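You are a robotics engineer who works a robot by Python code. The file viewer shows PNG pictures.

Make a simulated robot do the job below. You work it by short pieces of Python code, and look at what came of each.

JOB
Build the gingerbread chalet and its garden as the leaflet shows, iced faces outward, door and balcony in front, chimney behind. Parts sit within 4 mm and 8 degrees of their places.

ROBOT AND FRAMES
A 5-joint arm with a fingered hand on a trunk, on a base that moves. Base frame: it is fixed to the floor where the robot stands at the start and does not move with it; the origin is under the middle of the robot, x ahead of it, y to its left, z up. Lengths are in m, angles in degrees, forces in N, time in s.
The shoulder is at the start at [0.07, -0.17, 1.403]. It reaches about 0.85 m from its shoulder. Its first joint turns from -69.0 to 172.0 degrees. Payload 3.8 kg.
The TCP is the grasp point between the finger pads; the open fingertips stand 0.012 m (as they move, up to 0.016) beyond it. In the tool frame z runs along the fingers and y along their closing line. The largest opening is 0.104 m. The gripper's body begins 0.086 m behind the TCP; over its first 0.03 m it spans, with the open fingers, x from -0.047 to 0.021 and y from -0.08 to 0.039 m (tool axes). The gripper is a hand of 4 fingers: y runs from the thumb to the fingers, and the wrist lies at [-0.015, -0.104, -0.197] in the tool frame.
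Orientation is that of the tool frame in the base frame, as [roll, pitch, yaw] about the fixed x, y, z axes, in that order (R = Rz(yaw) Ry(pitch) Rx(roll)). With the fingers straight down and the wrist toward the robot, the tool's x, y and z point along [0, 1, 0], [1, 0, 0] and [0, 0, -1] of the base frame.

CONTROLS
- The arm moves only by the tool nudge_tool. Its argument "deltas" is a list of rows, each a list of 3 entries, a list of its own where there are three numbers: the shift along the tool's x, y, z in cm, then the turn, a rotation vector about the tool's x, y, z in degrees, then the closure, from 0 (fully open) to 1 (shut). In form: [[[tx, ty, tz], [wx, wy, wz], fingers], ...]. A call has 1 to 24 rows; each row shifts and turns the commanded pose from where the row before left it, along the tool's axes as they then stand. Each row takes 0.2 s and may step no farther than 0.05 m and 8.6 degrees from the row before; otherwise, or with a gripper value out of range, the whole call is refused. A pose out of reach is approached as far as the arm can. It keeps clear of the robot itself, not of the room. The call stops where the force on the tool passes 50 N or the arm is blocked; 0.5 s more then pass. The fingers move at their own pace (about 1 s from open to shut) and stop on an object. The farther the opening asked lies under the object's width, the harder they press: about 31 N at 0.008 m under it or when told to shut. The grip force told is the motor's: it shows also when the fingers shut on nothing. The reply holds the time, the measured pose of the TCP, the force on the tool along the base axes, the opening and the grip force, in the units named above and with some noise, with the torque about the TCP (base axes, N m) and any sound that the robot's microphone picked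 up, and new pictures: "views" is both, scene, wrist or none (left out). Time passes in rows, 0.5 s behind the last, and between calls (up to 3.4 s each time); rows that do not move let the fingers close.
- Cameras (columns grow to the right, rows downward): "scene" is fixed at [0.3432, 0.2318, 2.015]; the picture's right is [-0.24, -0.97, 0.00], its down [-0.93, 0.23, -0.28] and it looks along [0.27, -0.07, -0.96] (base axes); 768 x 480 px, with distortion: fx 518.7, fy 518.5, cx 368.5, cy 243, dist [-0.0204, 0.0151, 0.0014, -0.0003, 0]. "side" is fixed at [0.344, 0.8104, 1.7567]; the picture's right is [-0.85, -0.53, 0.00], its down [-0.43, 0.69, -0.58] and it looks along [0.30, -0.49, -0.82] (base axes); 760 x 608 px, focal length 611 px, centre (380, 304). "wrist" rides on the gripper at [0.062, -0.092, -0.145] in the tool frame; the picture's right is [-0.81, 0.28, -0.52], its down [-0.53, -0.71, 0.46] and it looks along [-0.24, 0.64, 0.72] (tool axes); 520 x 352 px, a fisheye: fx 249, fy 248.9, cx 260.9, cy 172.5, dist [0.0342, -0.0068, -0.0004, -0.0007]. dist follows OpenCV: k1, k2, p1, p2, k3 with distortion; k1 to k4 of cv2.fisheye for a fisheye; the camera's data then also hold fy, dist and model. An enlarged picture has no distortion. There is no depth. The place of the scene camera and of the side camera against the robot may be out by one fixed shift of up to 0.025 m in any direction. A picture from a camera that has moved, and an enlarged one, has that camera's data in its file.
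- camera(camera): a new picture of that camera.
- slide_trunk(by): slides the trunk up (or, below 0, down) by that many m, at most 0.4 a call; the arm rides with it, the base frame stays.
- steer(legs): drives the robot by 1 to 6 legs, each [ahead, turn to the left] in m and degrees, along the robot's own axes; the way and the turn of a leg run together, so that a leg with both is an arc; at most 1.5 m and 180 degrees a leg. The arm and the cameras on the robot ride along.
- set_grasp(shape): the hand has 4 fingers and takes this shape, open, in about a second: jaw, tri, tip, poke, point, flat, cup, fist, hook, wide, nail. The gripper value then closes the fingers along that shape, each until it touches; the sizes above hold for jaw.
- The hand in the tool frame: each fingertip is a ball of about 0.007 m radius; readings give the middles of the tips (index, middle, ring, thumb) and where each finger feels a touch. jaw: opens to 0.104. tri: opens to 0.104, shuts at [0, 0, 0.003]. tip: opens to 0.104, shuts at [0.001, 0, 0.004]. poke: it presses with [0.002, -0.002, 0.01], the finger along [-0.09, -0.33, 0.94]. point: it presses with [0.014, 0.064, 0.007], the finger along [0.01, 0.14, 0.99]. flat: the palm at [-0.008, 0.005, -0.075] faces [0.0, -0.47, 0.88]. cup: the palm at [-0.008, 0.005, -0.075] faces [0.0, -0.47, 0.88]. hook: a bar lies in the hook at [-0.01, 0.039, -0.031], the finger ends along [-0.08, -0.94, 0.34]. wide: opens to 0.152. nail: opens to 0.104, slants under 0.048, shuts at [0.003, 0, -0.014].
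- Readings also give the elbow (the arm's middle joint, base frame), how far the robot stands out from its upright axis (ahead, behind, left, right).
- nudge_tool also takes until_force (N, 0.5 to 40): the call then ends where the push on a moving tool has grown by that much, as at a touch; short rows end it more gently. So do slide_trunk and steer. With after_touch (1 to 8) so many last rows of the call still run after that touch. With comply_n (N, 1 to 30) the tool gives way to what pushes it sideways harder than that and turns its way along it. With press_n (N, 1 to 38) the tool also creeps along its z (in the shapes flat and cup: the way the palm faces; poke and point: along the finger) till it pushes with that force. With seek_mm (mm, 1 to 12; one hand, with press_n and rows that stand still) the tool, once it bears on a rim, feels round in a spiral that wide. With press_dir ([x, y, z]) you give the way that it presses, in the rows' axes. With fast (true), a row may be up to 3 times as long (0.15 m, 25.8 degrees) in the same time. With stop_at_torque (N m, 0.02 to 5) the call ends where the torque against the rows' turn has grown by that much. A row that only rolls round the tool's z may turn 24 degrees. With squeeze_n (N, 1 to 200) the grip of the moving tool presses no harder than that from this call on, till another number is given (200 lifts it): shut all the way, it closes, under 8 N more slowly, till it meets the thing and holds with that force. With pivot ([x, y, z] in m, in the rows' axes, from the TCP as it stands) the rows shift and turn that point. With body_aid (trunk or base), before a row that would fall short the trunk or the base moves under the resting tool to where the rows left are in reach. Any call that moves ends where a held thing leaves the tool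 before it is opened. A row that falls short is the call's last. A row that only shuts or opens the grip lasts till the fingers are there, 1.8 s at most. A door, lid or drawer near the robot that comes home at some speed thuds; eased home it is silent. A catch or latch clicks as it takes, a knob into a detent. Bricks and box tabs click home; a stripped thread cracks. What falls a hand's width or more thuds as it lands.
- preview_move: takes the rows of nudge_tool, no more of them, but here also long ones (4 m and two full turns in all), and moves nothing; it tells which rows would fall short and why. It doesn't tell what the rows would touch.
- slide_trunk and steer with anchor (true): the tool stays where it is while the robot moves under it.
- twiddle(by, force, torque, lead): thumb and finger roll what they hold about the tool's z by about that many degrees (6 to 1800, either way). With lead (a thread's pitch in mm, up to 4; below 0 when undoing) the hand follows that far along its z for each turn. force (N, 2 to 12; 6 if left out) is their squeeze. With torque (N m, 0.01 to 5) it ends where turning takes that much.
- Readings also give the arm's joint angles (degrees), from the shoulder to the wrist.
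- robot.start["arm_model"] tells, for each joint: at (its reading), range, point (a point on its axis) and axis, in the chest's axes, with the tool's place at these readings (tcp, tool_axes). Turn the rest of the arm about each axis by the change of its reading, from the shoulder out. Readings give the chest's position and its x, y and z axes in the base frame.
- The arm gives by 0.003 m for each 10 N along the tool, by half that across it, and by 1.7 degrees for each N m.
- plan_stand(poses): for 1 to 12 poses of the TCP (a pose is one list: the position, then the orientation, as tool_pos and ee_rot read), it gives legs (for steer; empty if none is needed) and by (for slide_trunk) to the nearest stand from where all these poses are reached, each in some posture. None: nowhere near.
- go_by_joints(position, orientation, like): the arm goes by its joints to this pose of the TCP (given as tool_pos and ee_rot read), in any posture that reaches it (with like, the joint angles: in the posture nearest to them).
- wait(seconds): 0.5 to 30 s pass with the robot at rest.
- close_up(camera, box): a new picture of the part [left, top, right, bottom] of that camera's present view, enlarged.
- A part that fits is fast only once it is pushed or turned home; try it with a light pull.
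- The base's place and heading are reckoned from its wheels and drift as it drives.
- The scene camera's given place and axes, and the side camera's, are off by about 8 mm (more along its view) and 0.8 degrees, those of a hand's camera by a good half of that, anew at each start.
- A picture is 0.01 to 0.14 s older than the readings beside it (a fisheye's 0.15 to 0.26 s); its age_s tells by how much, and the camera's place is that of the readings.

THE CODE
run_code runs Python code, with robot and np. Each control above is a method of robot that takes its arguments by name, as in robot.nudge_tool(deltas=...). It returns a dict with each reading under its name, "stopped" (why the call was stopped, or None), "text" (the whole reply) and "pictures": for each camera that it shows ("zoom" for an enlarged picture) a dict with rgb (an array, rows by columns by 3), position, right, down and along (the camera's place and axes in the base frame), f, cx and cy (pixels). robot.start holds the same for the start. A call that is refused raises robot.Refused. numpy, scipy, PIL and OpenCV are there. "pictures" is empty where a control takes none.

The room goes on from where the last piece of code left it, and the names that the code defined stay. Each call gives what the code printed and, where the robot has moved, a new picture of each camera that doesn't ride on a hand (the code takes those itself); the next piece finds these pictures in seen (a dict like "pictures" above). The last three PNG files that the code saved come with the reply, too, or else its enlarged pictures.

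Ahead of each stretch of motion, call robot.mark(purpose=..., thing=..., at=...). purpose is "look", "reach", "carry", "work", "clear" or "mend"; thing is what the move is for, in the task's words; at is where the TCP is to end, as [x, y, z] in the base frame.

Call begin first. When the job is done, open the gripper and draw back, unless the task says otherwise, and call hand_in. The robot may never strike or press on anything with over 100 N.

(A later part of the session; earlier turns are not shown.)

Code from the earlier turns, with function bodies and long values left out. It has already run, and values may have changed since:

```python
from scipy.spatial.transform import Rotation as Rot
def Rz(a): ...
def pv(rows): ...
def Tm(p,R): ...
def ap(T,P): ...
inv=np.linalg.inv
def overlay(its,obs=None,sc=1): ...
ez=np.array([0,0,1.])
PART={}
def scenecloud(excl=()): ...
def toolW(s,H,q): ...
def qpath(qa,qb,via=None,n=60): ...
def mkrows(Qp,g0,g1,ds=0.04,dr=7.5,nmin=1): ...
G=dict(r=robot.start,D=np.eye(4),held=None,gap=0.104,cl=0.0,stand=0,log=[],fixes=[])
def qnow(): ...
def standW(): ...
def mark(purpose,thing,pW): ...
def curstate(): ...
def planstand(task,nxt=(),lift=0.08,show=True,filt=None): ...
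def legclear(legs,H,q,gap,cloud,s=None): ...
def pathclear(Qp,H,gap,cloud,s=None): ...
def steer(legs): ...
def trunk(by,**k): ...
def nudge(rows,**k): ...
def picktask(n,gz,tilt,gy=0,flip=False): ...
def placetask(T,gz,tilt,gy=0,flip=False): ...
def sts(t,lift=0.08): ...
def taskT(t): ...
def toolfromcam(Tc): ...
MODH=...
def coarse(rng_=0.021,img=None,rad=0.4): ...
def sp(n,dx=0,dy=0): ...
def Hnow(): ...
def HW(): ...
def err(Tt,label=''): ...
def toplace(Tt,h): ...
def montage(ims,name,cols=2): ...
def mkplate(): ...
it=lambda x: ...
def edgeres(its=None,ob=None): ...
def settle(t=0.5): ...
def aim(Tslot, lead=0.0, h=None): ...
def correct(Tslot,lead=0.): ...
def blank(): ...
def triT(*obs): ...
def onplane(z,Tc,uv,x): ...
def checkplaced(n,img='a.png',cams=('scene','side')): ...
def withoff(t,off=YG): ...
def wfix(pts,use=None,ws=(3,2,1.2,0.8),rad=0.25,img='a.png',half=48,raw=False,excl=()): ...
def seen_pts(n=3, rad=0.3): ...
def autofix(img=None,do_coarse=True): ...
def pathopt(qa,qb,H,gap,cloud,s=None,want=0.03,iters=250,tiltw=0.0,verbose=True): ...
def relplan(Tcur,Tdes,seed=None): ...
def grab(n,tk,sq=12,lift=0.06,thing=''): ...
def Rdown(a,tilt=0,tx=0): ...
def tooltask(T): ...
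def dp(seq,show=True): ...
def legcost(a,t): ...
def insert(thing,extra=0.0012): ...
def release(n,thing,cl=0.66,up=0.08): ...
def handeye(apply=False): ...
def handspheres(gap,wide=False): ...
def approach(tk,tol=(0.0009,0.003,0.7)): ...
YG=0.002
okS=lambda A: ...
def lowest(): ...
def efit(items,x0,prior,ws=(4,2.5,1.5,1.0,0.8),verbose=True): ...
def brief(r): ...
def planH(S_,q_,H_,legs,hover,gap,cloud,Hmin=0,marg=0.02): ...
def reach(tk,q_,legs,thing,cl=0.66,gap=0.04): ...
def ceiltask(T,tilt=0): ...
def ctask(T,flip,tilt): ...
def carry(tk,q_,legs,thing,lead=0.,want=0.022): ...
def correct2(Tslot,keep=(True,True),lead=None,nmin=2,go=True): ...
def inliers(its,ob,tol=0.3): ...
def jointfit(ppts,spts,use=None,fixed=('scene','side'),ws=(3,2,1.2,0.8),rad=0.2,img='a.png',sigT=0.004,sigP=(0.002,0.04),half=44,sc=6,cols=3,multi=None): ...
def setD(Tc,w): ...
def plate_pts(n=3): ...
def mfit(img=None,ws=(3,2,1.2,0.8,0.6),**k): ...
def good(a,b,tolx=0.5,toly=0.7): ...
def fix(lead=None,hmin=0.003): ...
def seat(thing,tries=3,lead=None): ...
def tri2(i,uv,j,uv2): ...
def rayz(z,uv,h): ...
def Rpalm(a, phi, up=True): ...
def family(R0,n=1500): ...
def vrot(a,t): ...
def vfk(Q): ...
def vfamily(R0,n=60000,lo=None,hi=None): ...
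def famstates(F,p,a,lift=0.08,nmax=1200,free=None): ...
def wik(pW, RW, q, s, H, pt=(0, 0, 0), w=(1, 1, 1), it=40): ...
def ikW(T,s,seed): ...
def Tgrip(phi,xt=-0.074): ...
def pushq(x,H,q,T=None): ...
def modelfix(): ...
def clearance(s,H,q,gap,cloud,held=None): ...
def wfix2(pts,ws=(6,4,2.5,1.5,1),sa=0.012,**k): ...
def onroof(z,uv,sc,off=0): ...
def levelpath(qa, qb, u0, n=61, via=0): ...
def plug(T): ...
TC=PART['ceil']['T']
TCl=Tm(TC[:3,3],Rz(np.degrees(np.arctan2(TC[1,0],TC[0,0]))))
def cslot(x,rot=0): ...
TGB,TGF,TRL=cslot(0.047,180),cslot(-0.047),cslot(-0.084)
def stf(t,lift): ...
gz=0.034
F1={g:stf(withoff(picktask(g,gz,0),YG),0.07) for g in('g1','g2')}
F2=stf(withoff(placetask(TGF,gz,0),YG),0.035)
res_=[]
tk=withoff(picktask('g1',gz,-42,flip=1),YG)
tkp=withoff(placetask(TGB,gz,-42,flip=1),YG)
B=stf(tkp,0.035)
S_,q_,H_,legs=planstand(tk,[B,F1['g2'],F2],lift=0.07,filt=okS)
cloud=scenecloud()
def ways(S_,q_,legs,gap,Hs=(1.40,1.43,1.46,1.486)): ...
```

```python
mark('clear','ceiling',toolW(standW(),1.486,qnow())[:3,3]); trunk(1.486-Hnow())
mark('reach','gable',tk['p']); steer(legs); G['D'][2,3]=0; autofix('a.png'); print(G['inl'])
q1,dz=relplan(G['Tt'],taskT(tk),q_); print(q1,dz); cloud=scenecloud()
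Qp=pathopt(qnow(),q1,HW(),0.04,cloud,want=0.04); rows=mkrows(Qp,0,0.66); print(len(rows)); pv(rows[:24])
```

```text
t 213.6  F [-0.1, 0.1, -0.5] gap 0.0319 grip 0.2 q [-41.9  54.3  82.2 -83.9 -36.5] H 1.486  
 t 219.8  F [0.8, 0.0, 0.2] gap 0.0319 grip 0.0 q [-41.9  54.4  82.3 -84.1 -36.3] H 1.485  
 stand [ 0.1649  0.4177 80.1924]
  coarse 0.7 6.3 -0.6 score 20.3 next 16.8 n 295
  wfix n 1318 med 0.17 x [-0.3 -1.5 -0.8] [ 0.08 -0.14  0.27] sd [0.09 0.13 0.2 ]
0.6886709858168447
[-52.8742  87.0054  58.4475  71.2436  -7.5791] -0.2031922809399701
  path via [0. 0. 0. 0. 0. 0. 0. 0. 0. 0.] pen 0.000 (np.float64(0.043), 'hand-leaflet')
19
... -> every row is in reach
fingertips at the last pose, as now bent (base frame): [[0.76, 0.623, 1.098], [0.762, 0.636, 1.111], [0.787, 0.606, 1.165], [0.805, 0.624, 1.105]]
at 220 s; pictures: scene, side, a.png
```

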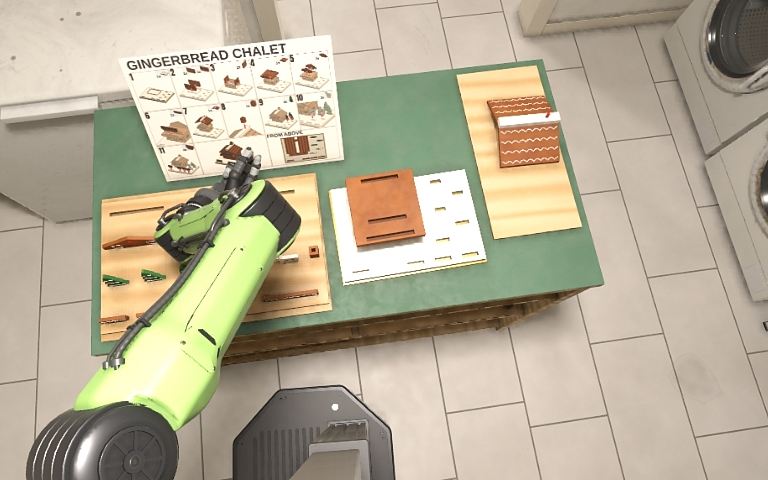

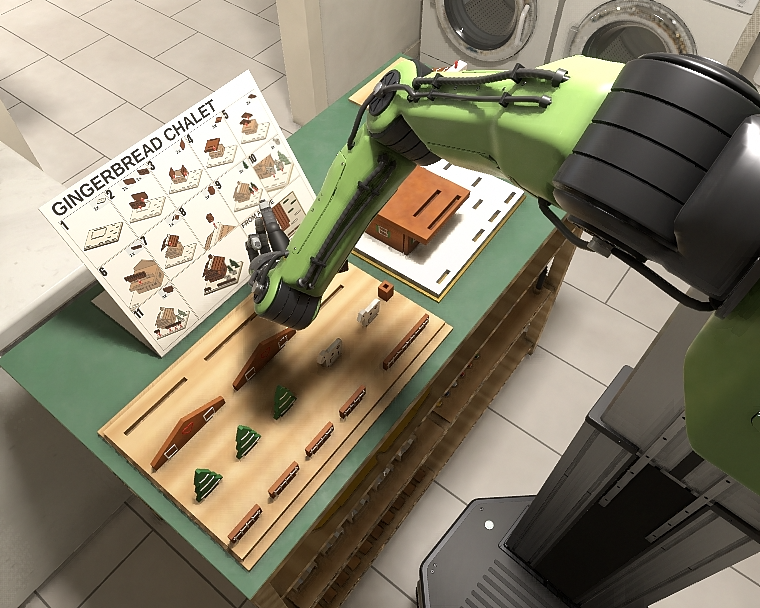

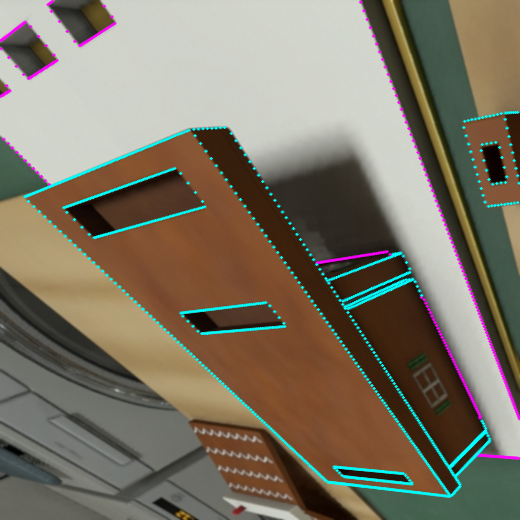

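```python
c2=scenecloud(('g1',)); print([clearance(standW(),HW()+dz*u,q1,0.036,c2) for u in (0,0.3,0.6,1)])
r=nudge(rows); assert not r['stopped']
trunk(dz+0.04); settle(); autofix('a.png'); 
E=inv(Tm(tk['p'],Rz(tk['a'])))@G['Tt']; print(E[:3,3]*1000, np.degrees(Rot.from_matrix(G['Tt'][:3,:3]@taskT(tk)[:3,:3].T).as_rotvec()))
```

```text
[(np.float64(0.16434690695847243), 'hand-t2'), (np.float64(0.11028021892175054), 'hand-t2'), (np.float64(0.06770753323780569), 'hand-t2'), (np.float64(0.020810703868716758), 'hand-table')]
 t 224.1  F [-0.3, -0.4, 0.2] gap 0.037 grip 0.0 q [-53.   87.2  58.1  71.7  -7.5] H 1.485  
 t 226.5  F [-0.4, 0.5, 0.7] gap 0.037 grip 0.1 q [-53.   87.1  58.3  71.3  -7.6] H 1.322  
 t 227.0  F [-0.04, 0.23, -0.34] gap 0.037 grip 0.1 q [-53.   87.   58.4  71.3  -7.7] H 1.322  
  coarse 0.0 2.7 0.0 score 16.6 next 13.0 n 323
  wfix n 501 med 0.14 x [ 1.5 -2.5  1.2] [-0.06 -0.07 -0.17] sd [0.14 0.15 0.25]
[-1.8178  2.4076 40.8856] [-0.1821  0.0581 -0.1363]
at 227 s; pictures: scene, side, a.png
```

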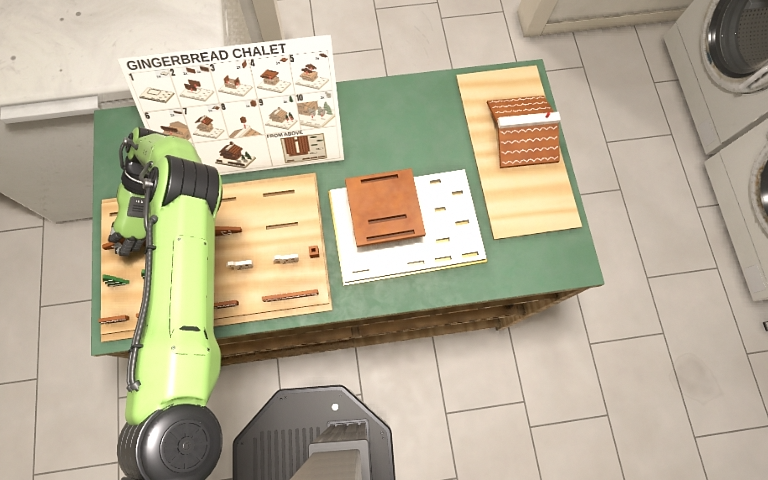

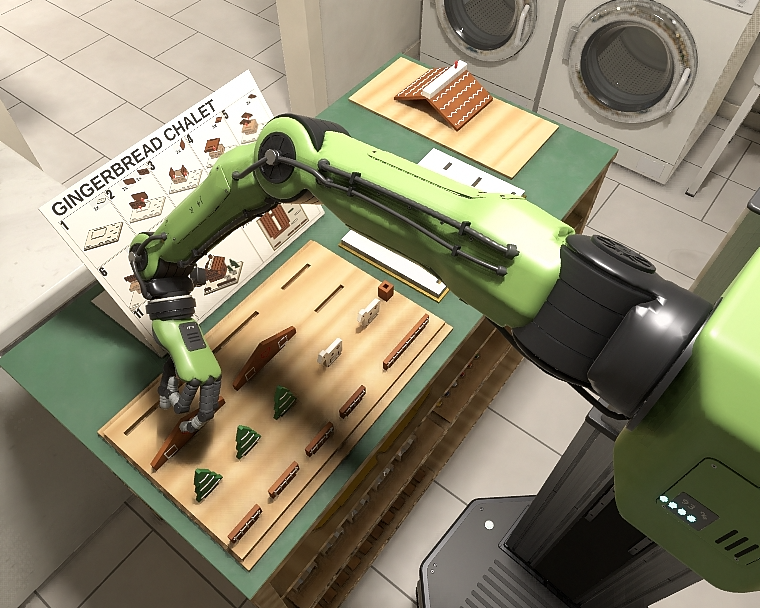

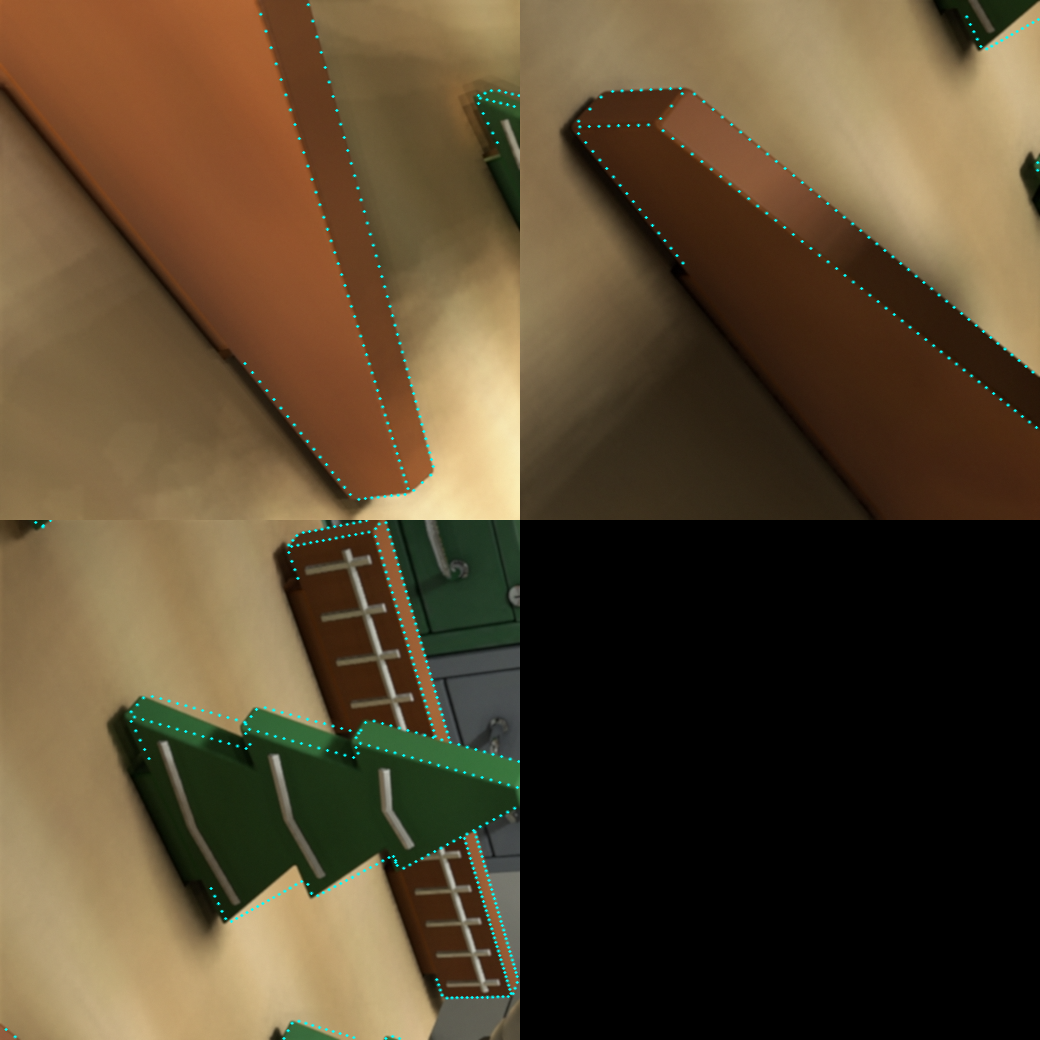

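```python
approach(tk)
ok=grab('g1',tk,sq=12,lift=0,thing='gable'); print(ok)
G['Tg0']=G['held'][1].copy(); Tslot=TGB
mark('carry','gable',G['Tt'][:3,3]+0.03*ez)
tkp=tooltask(Tslot@inv(G['held'][1])); S_,q_,H_,legs=planstand(tkp,[F1['g2'],F2],lift=0.035,filt=okS); cloud=scenecloud(); print(legs); ways(S_,q_,legs,0.008,Hs=(1.40,1.45,1.486))
```

```text
off across -1.8 along 2.4 up 40.9 mm, turn 0.23
 t 227.6  F [1.2, 0.3, 1.0] gap 0.037 grip 0.0 q [-53.   87.2  58.9  70.8  -7.5] H 1.322  
 t 230.7  F [0.7, -0.1, 1.2] gap 0.037 grip 0.2 q [-53.   87.2  59.   70.5  -7.5] H 1.281  
 t 233.0  F [-0.2, 0.06, 0.21] gap 0.0061 grip 12.1 q [-53.   87.2  59.1  70.4  -7.6] H 1.281 [1.5, 2.2, None, -4.6] 
  tips [[0.0091, 0.007, 0.0028], [-0.0096, 0.0068, 0.0033], [-0.0252, -0.0075, -0.0598], [-0.0004, -0.0108, 0.0024]]
True
total 21.7
   [ 0.085  0.226 56.   ] q [-10.  52.  79. -82.  49.] H 1.45 C 1.2 G 0.89 d 0.42 a -4 [[-0.2194, -23.57]]
   [ 0.158  0.339 60.   ] q [ -4.  35.  93. -76.  73.] H 1.41 C 5.2 G 1.45 d 0.36 a -6 [[0.1342, 2.67]]
   [ 0.158  0.339 32.   ] q [-57.  86. 110. -40. 116.] H 1.45 C 2.6 G 0.83 d 0.36 a -4 [[0.0, -28.0]]
[[-0.2194, -23.57]]
1.4 drive first (np.float64(0.032), 'part-ceil', 0.36) (np.float64(-0.009), 'hand-ceil') | arm first (np.float64(0.001), 'part-leaflet') (np.float64(-0.008), 'hand-ceil', 0.36)
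1.45 drive first (np.float64(0.082), 'part-ceil', 0.36) (np.float64(0.001), 'part-ceil') | arm first (np.float64(0.006), 'part-leaflet') (np.float64(0.001), 'part-ceil', 0.36)
1.486 drive first (np.float64(0.118), 'part-ceil', 0.36) (np.float64(0.028), 'part-ceil') | arm first (np.float64(0.022), 'part-leaflet') (np.float64(0.028), 'part-ceil', 0.36)
at 233 s; pictures: scene, side
```

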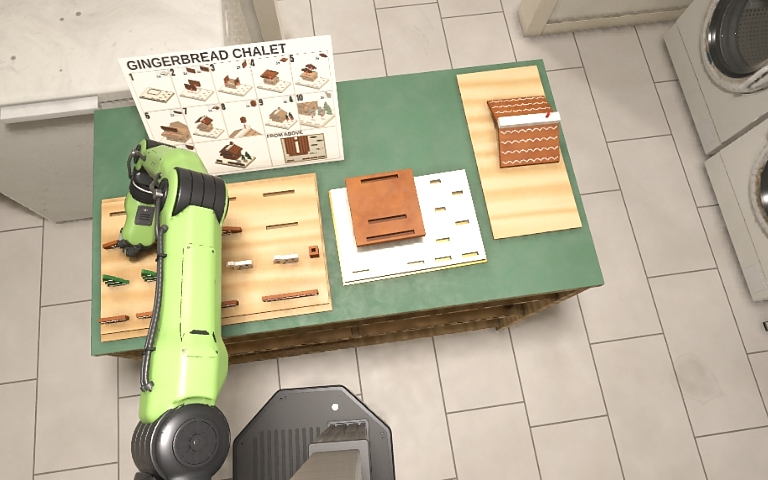

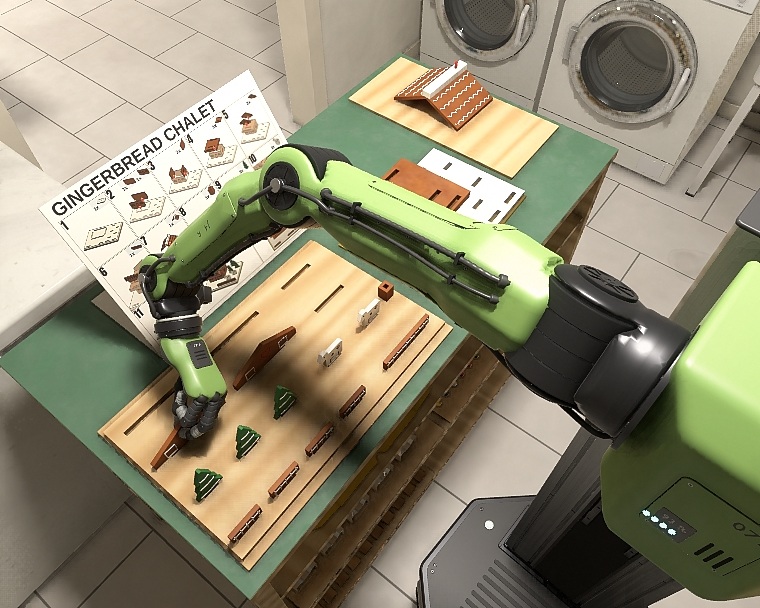

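```python
mark('carry','gable',tkp['p']); trunk(1.486-Hnow())
WP=[np.array([0,0.05,0.005]),np.array([0,-0.05,0.005])]
jointfit(WP,[],fixed=(),ws=(3,2,1.2,0.8),img='b.png',rad=0.01); print(G['inl'])
steer(legs); coarse()
jointfit(WP,seen_pts(3),fixed=(),ws=(4,2.5,1.5,1),img='a.png',rad=0.35); print(G['inl'])
q1,dz=relplan(G['Tt'],aim(Tslot,0)@inv(G['held'][1]),q_); print('  q1',q1,'dz',dz)
Qp=pathopt(qnow(),q1,HW(),0.008,cloud,want=0.03); rows=mkrows(Qp,1,1.0); print(len(rows)); pv(rows[:24])
```

```text
t 235.9  F [0.5, 0.0, -0.2] gap 0.0051 grip 11.8 q [-53.   87.2  59.   70.7  -7.5] H 1.486 [2.4, 2.3, None, -5.9] 
Traceback (most recent call last):
  File "code128", line 3, in <module>
    jointfit(WP,[],fixed=(),ws=(3,2,1.2,0.8),img='b.png',rad=0.01); print(G['inl'])
    ~~~~~~~~^^^^^^^^^^^^^^^^^^^^^^^^^^^^^^^^^^^^^^^^^^^^^^^^^^^^^^
ValueError: need at least one array to concatenate
at 236 s; pictures: scene, side, 798_zoom.png, 799_zoom.png
```

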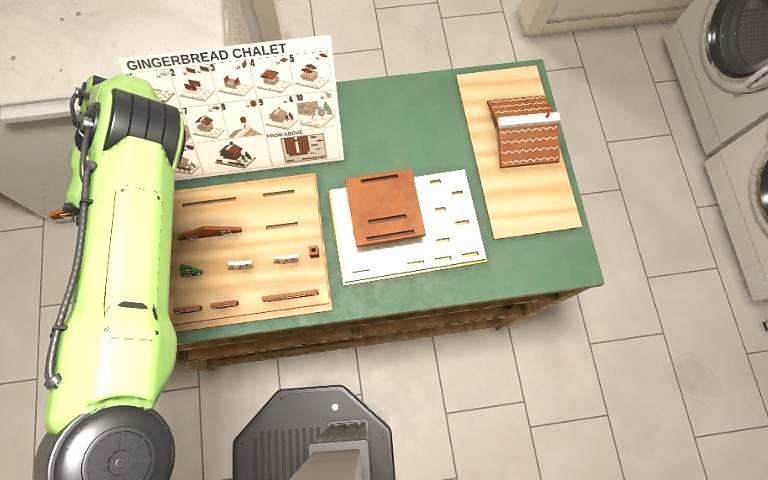

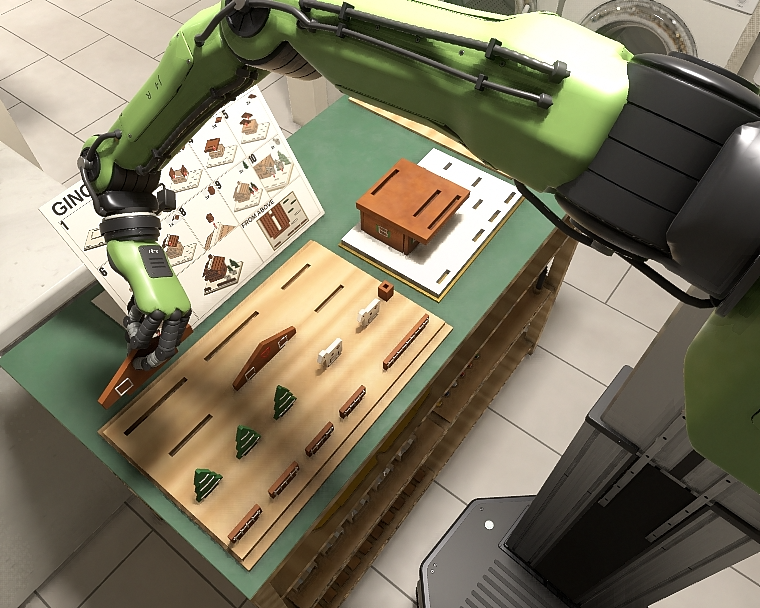

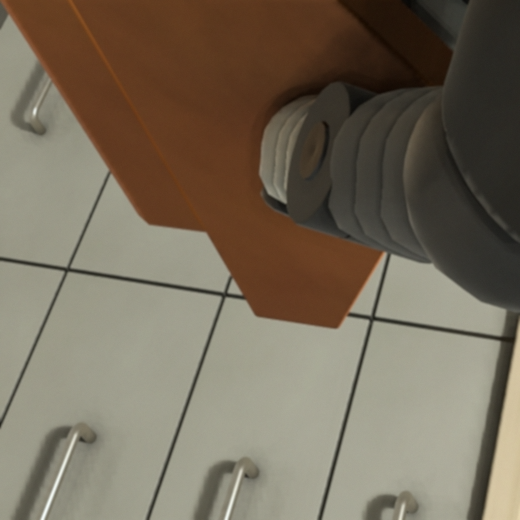

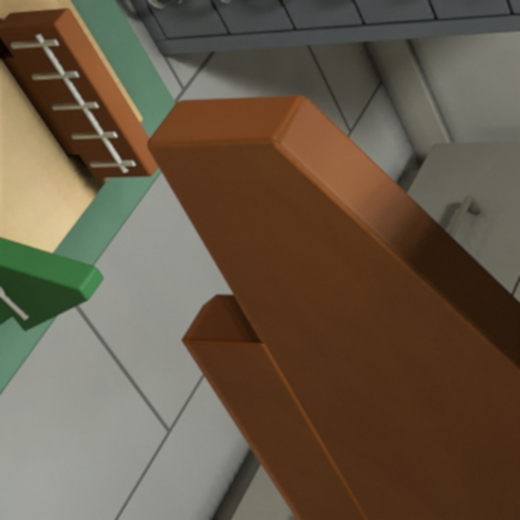

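```python
G['mask']=None
steer(legs); coarse()
jointfit(WP,seen_pts(3),fixed=(),ws=(4,2.5,1.5,1),img='a.png',rad=0.35); print(G['inl'])
q1,dz=relplan(G['Tt'],aim(Tslot,0)@inv(G['held'][1]),q_); print('  q1',q1,'dz',dz)
Qp=pathopt(qnow(),q1,HW(),0.008,cloud,want=0.03); rows=mkrows(Qp,1,1.0); print(len(rows)); pv(rows[:24])
```

```text
t 238.0  F [-0.8, 0.4, -0.3] gap 0.0044 grip 12.1 q [-52.8  87.   58.8  70.9  -7.7] H 1.486 [2.1, 1.5, None, -5.8] 
 stand [ 0.0823  0.2238 55.7919]
  coarse 4.0 4.0 0.3 score 22.5 next 20.3 n 590
  edges wrH:190 0.05 wr:1184 0.13
  inl 0.84 dtool [-0.9  1.5 -1.4] dgrip [ 2.4 -1.2  0.9] [-0.1 -3.1 -0. ] sd [0.47 0.61 0.49] [0.26 0.33 0.26]
  in tool p [23.  -4.4 23.8] mm rpy [137.86   2.33 -92.09]
0.8433179723502304
  q1 [-13.5689  54.5611  83.1642 -84.4261  53.3253] dz -0.057285690721765814
  path via [0. 0. 0. 0. 0. 0. 0. 0. 0. 0.] pen 0.000 (np.float64(0.041), 'part-leaflet')
22
... -> every row is in reach
fingertips at the last pose, as now bent (base frame): [[0.779, 0.067, 1.027], [0.777, 0.055, 1.039], [0.766, 0.089, 1.101], [0.76, 0.063, 1.034]]
at 238 s; pictures: scene, side, a.png
```

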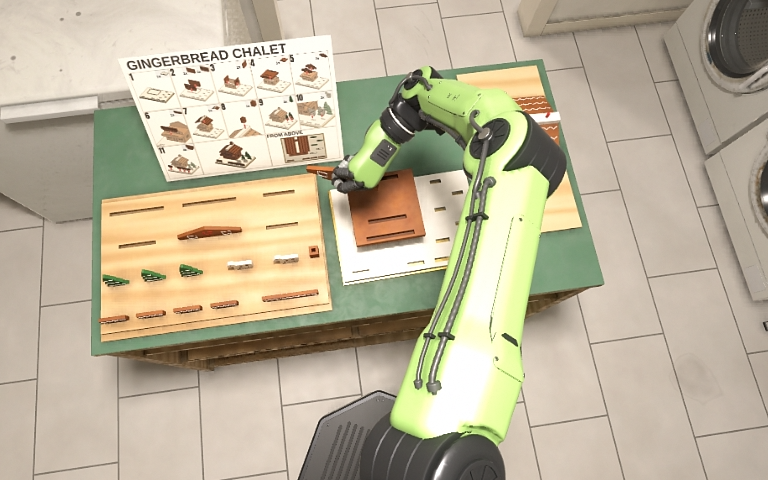

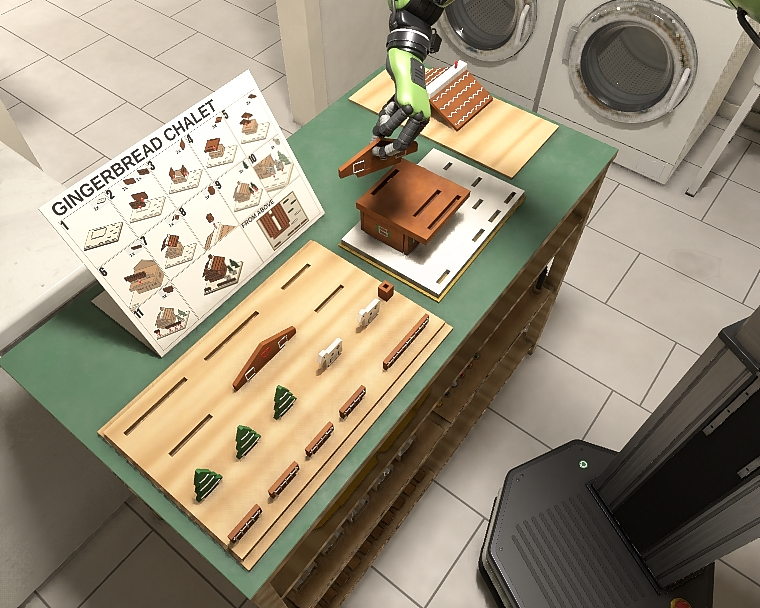

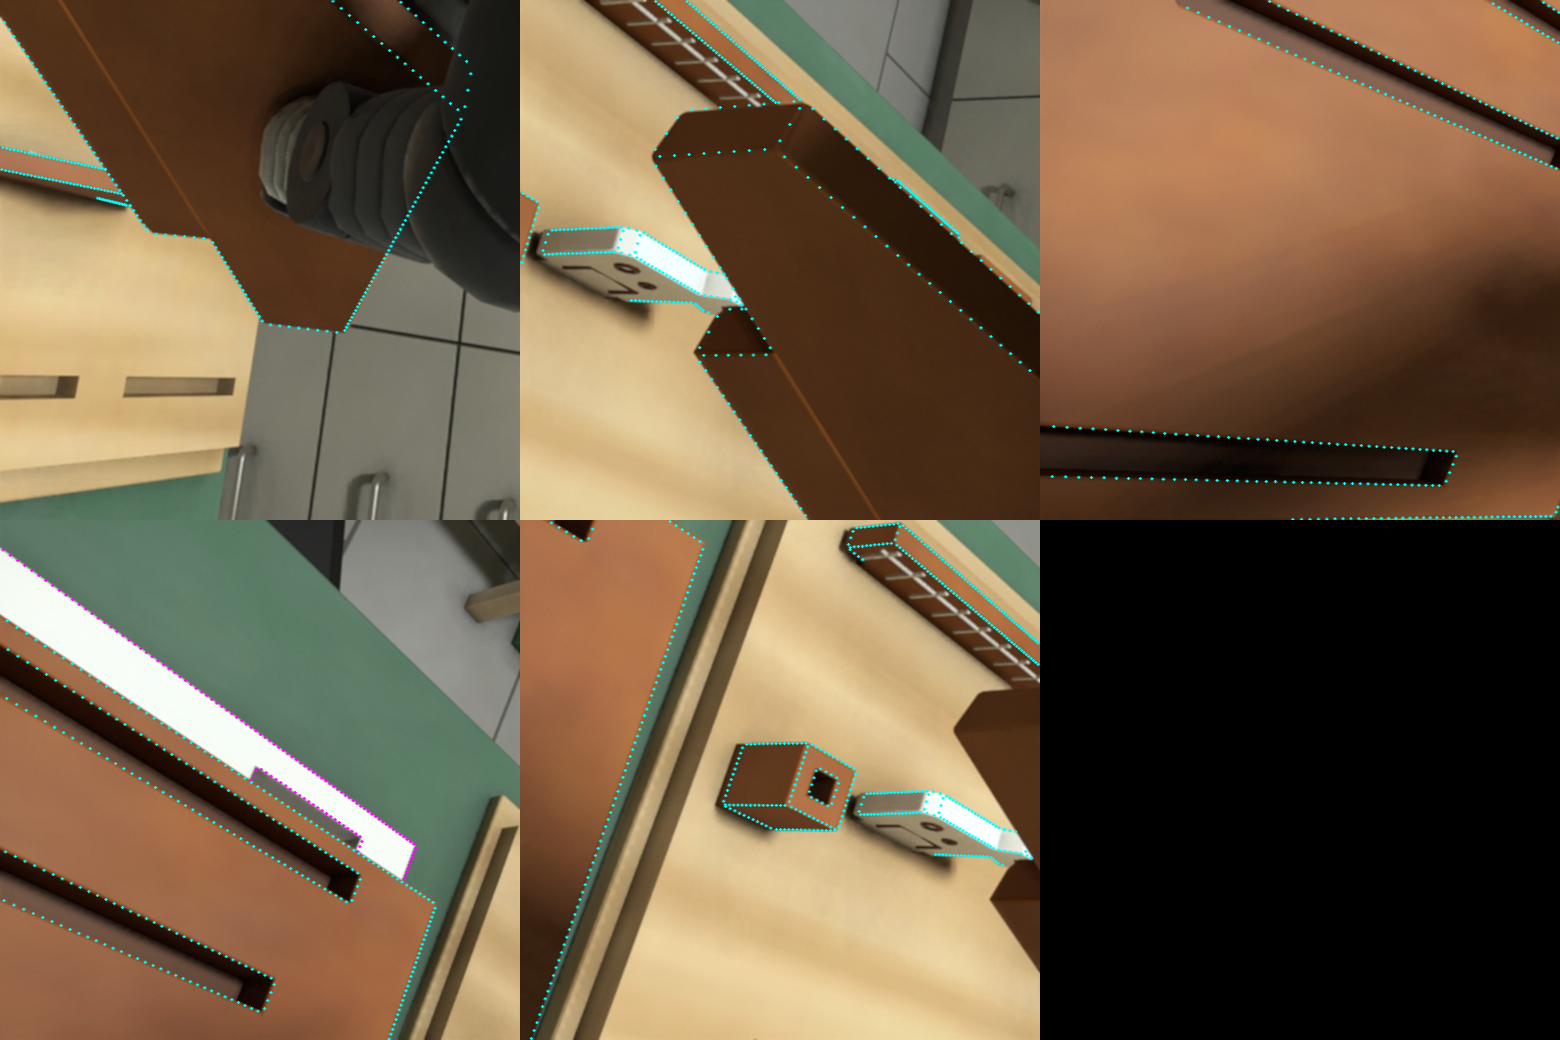

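```python
r=nudge(rows); assert not r['stopped']; settle()
USE=('ceil',); SP=[ap(TCl,[0.047,0.035,0.015]),ap(TCl,[0.047,-0.035,0.015]),ap(TCl,[-0.06,-0.04,0.015])]
def mfit(img=None,ws=(3,2,1.2,0.8,0.6),**k):
    jointfit(WP,SP+(plate_pts(3) if 'plate' in USE else []),use=USE,ws=ws,img=img,**k)
    if img is None: blank()
    return err(Tslot)
E,a,b=mfit('a.png',ws=(5,3,2,1.2,0.8))
```

```text
t 242.8  F [0.0, 0.3, -0.4] gap 0.0044 grip 12.5 q [-13.6  54.6  83.3 -84.4  53.2] H 1.486 [1.8, 1.8, None, -6.1] 
 t 243.3  F [0.1, -0.09, -0.41] gap 0.0044 grip 12.5 q [-13.6  54.6  83.3 -84.5  53.2] H 1.486 [1.7, 2.6, None, -6.1] 
  edges wrH:171 0.03 scH:155 0.12 siH:77 0.09 wr:624 0.08
  inl 0.71 dtool [ 0.1 -1.4  2.2] dgrip [ 0.1 -0.6  0.2] [-0.8  0.8 -0.1] sd [0.12 0.22 0.17] [0.12 0.13 0.1 ]
  in tool p [23.3 -4.5 23.2] mm rpy [137.05   1.77 -91.45]
  ERR  p [-0.9 -0.7 58.2] mm rpy [-0.53  0.85 -0.12] | tab ends [-0.95 39.21 46.85] [ -1.1  -40.79  47.6 ]
at 243 s; pictures: scene, side, a.png
```

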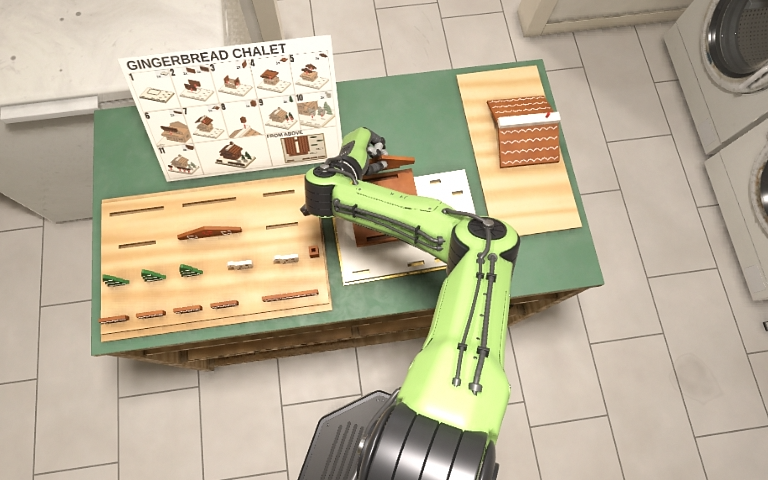

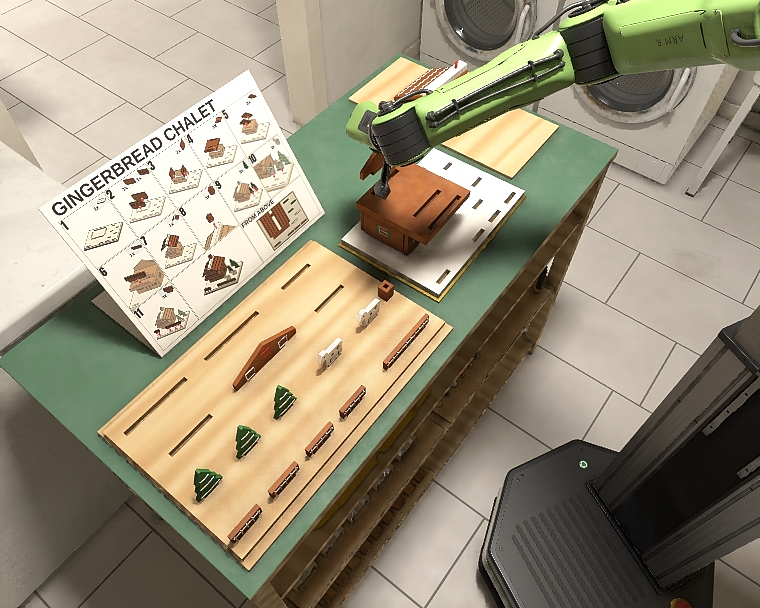

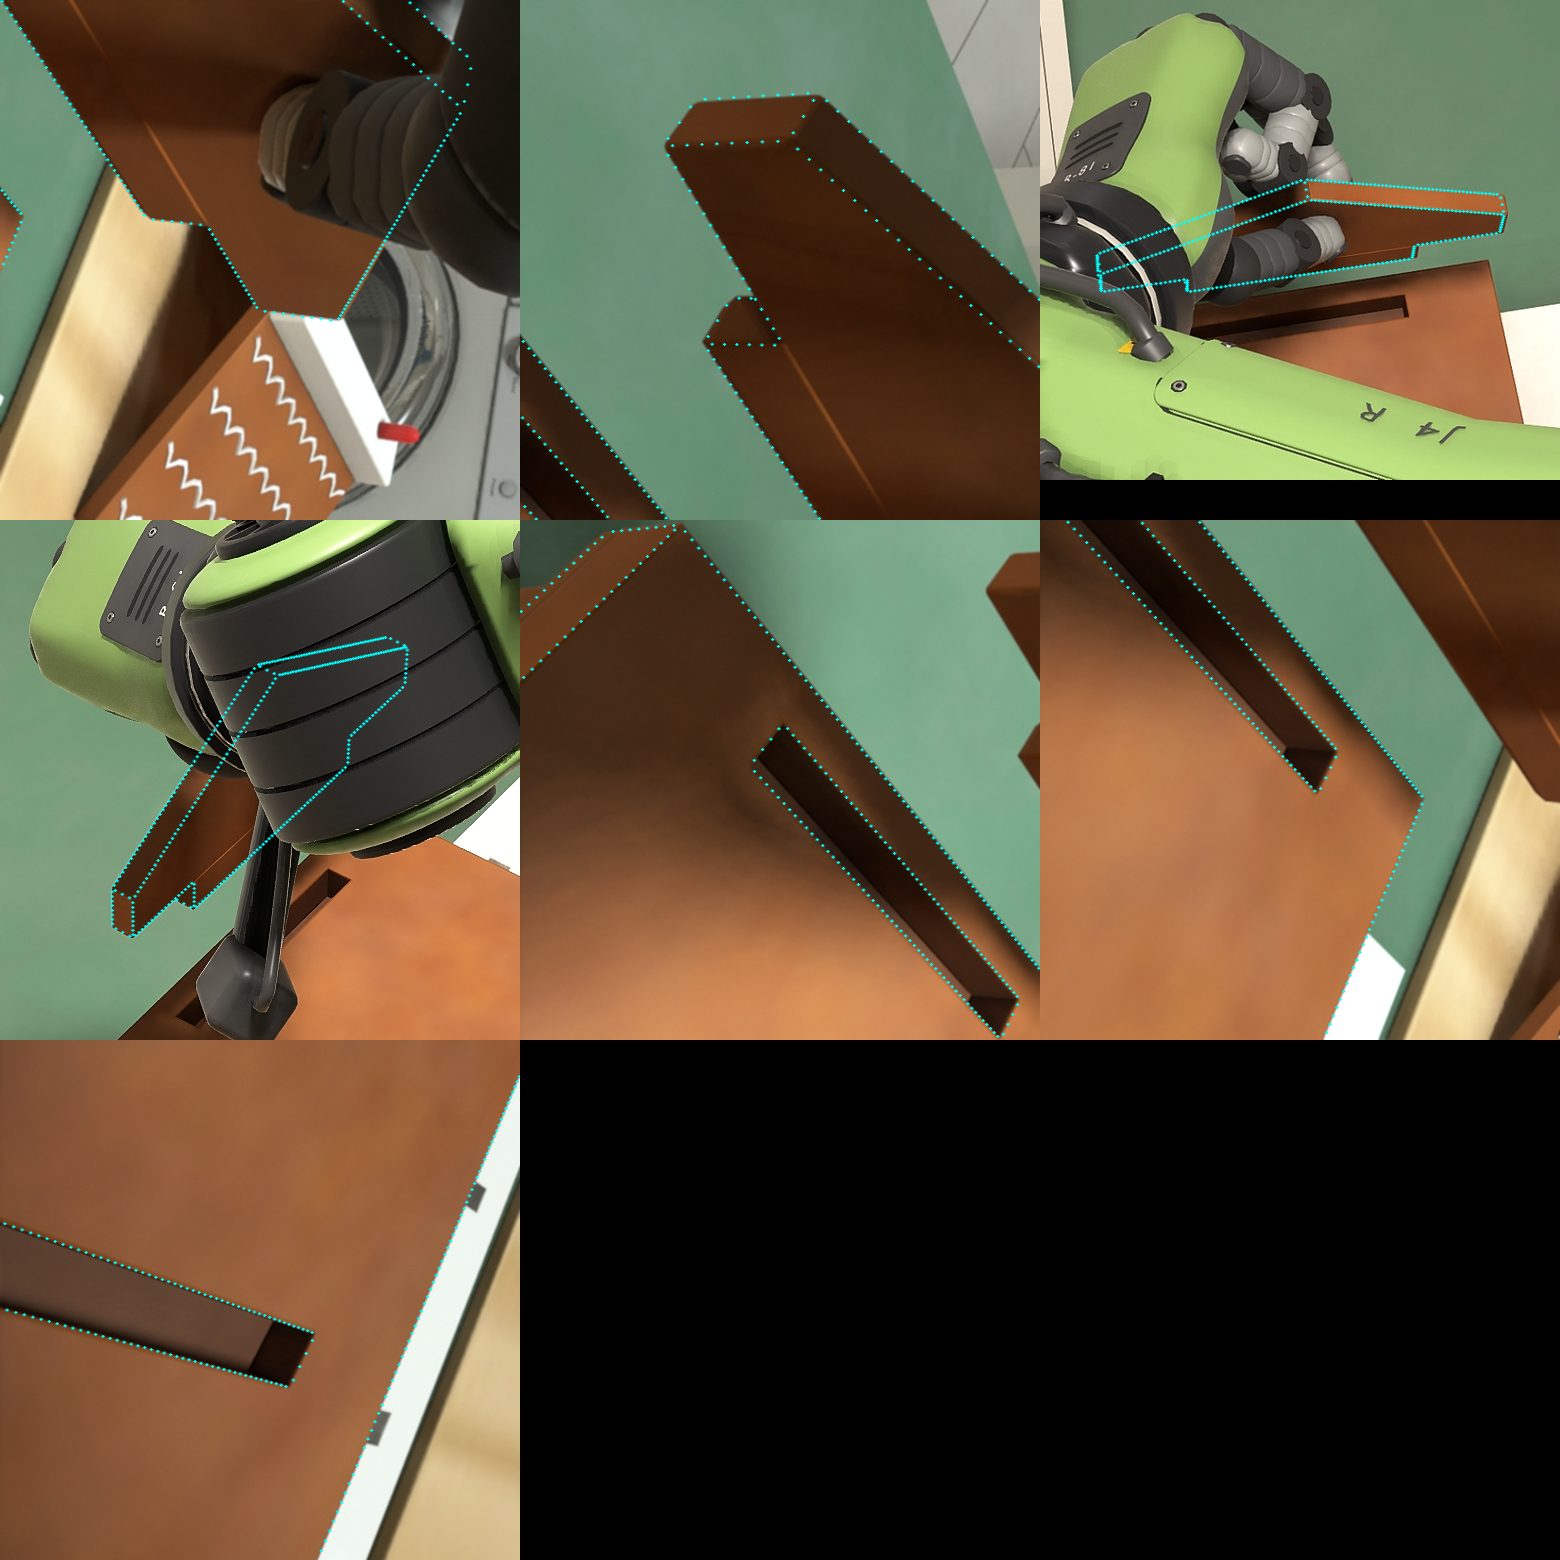

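```python
trunk(-(E[2,3]-0.011-0.005)); settle()
ok=seat('gable',tries=3); print(ok); montage(overlay(G['its']),'a.png',3)
```

```text
t 244.5  F [-0.2, 1.0, 0.1] gap 0.0044 grip 12.2 q [-13.5  54.5  83.1 -84.3  53.1] H 1.444 [2.9, 1.9, None, -6.0] 
 t 245.0  F [0.08, -0.15, -0.43] gap 0.0044 grip 12.5 q [-13.5  54.5  83.1 -84.3  53.1] H 1.444 [1.2, 1.5, None, -5.9] 
  edges wrH:177 0.17 scH:164 0.10 siH:73 0.14 wr:452 0.03
  inl 0.71 dtool [ 0.6  0.9 -0.4] dgrip [-1.1  1.5 -1.1] [ 0.5 -0.1 -0.6] sd [0.1  0.14 0.13] [0.1  0.13 0.08]
  in tool p [23.  -3.4 25. ] mm rpy [137.57   2.24 -91.03]
  ERR  p [-1.9  0.8 14.8] mm rpy [-0.04  0.69 -0.64] | tab ends [-1.54 40.78  3.78] [ -2.44 -39.22   3.83]
 t 245.5  F [0.5, 0.6, -0.6] gap 0.0044 grip 12.1 q [-14.   54.5  83.9 -84.3  53.2] H 1.444 [2.6, 2.1, None, -6.7] 
 t 246.0  F [-0.39, -0.02, -0.32] gap 0.0044 grip 11.9 q [-14.   54.5  83.8 -84.2  53.2] H 1.444 [1.9, 2.0, None, -5.8] 
  edges wrH:168 0.19 scH:164 0.11 siH:80 0.13 wr:422 0.03
  inl 0.68 dtool [-0.7 -0.4 -0.2] dgrip [-0.3  0.2 -0.2] [ 0.2 -0.1 -0.1] sd [0.1  0.14 0.13] [0.11 0.14 0.08]
  in tool p [23.  -3.1 25.3] mm rpy [137.74   2.38 -91.  ]
  ERR  p [-0.2 -0.2 14.2] mm rpy [ 0.07  0.54 -0.23] | tab ends [-0.1  39.79  3.28] [ -0.42 -40.21   3.19]
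 t 247.4  F [0.1, -0.7, -0.1] gap 0.0044 grip 12.1 q [-14.   54.6  84.  -84.5  53.2] H 1.428 [2.3, 2.4, None, -6.4] 
  sank 16.0 of 14.2 mm
  edges wrH:110 0.12 scH:132 0.11 siH:51 0.13 wr:374 0.02
  inl 0.67 dtool [ 1.3 -0.7  1.3] dgrip [ 1.1 -0.9  0.9] [-0.2  0.4  0.1] sd [0.14 0.16 0.14] [0.11 0.21 0.09]
  in tool p [23.  -4.1 24. ] mm rpy [137.53   2.02 -90.77]
  ERR  p [ 0.7 -1.   1.5] mm rpy [-0.15  1.04 -0.13] | tab ends [ 0.54 38.93 -9.64] [  0.36 -41.07  -9.43]
True
at 247 s; pictures: scene, side, z.png, a.png
```

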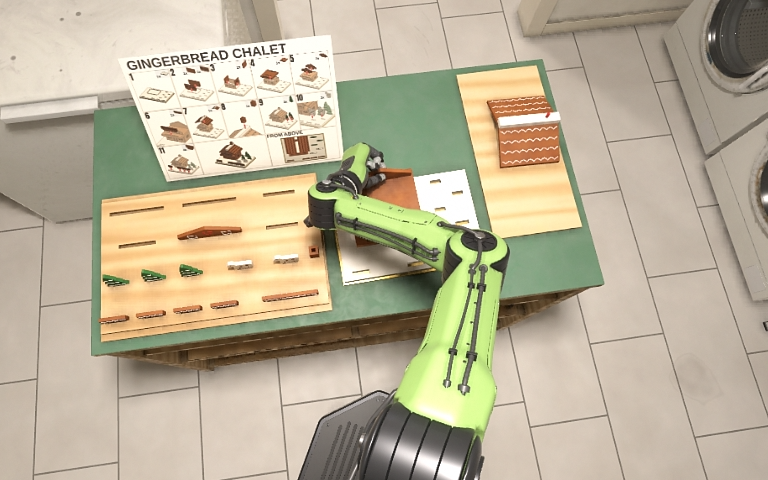

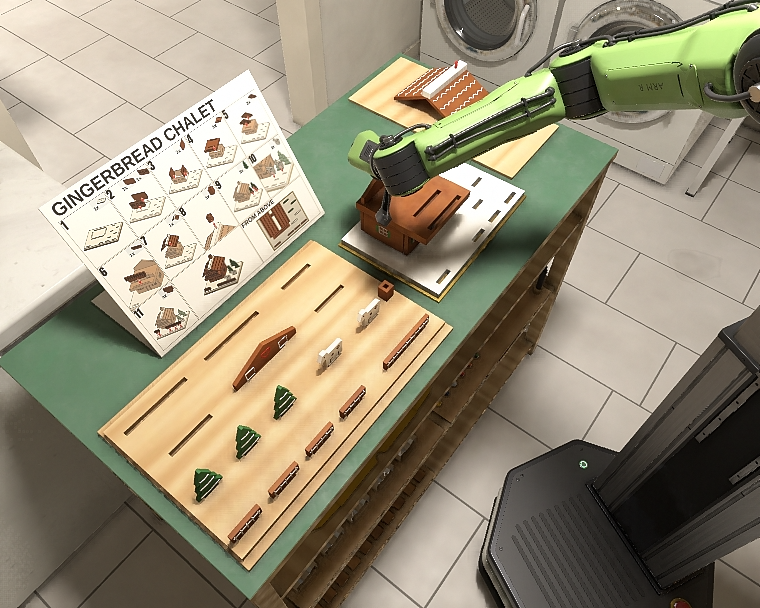

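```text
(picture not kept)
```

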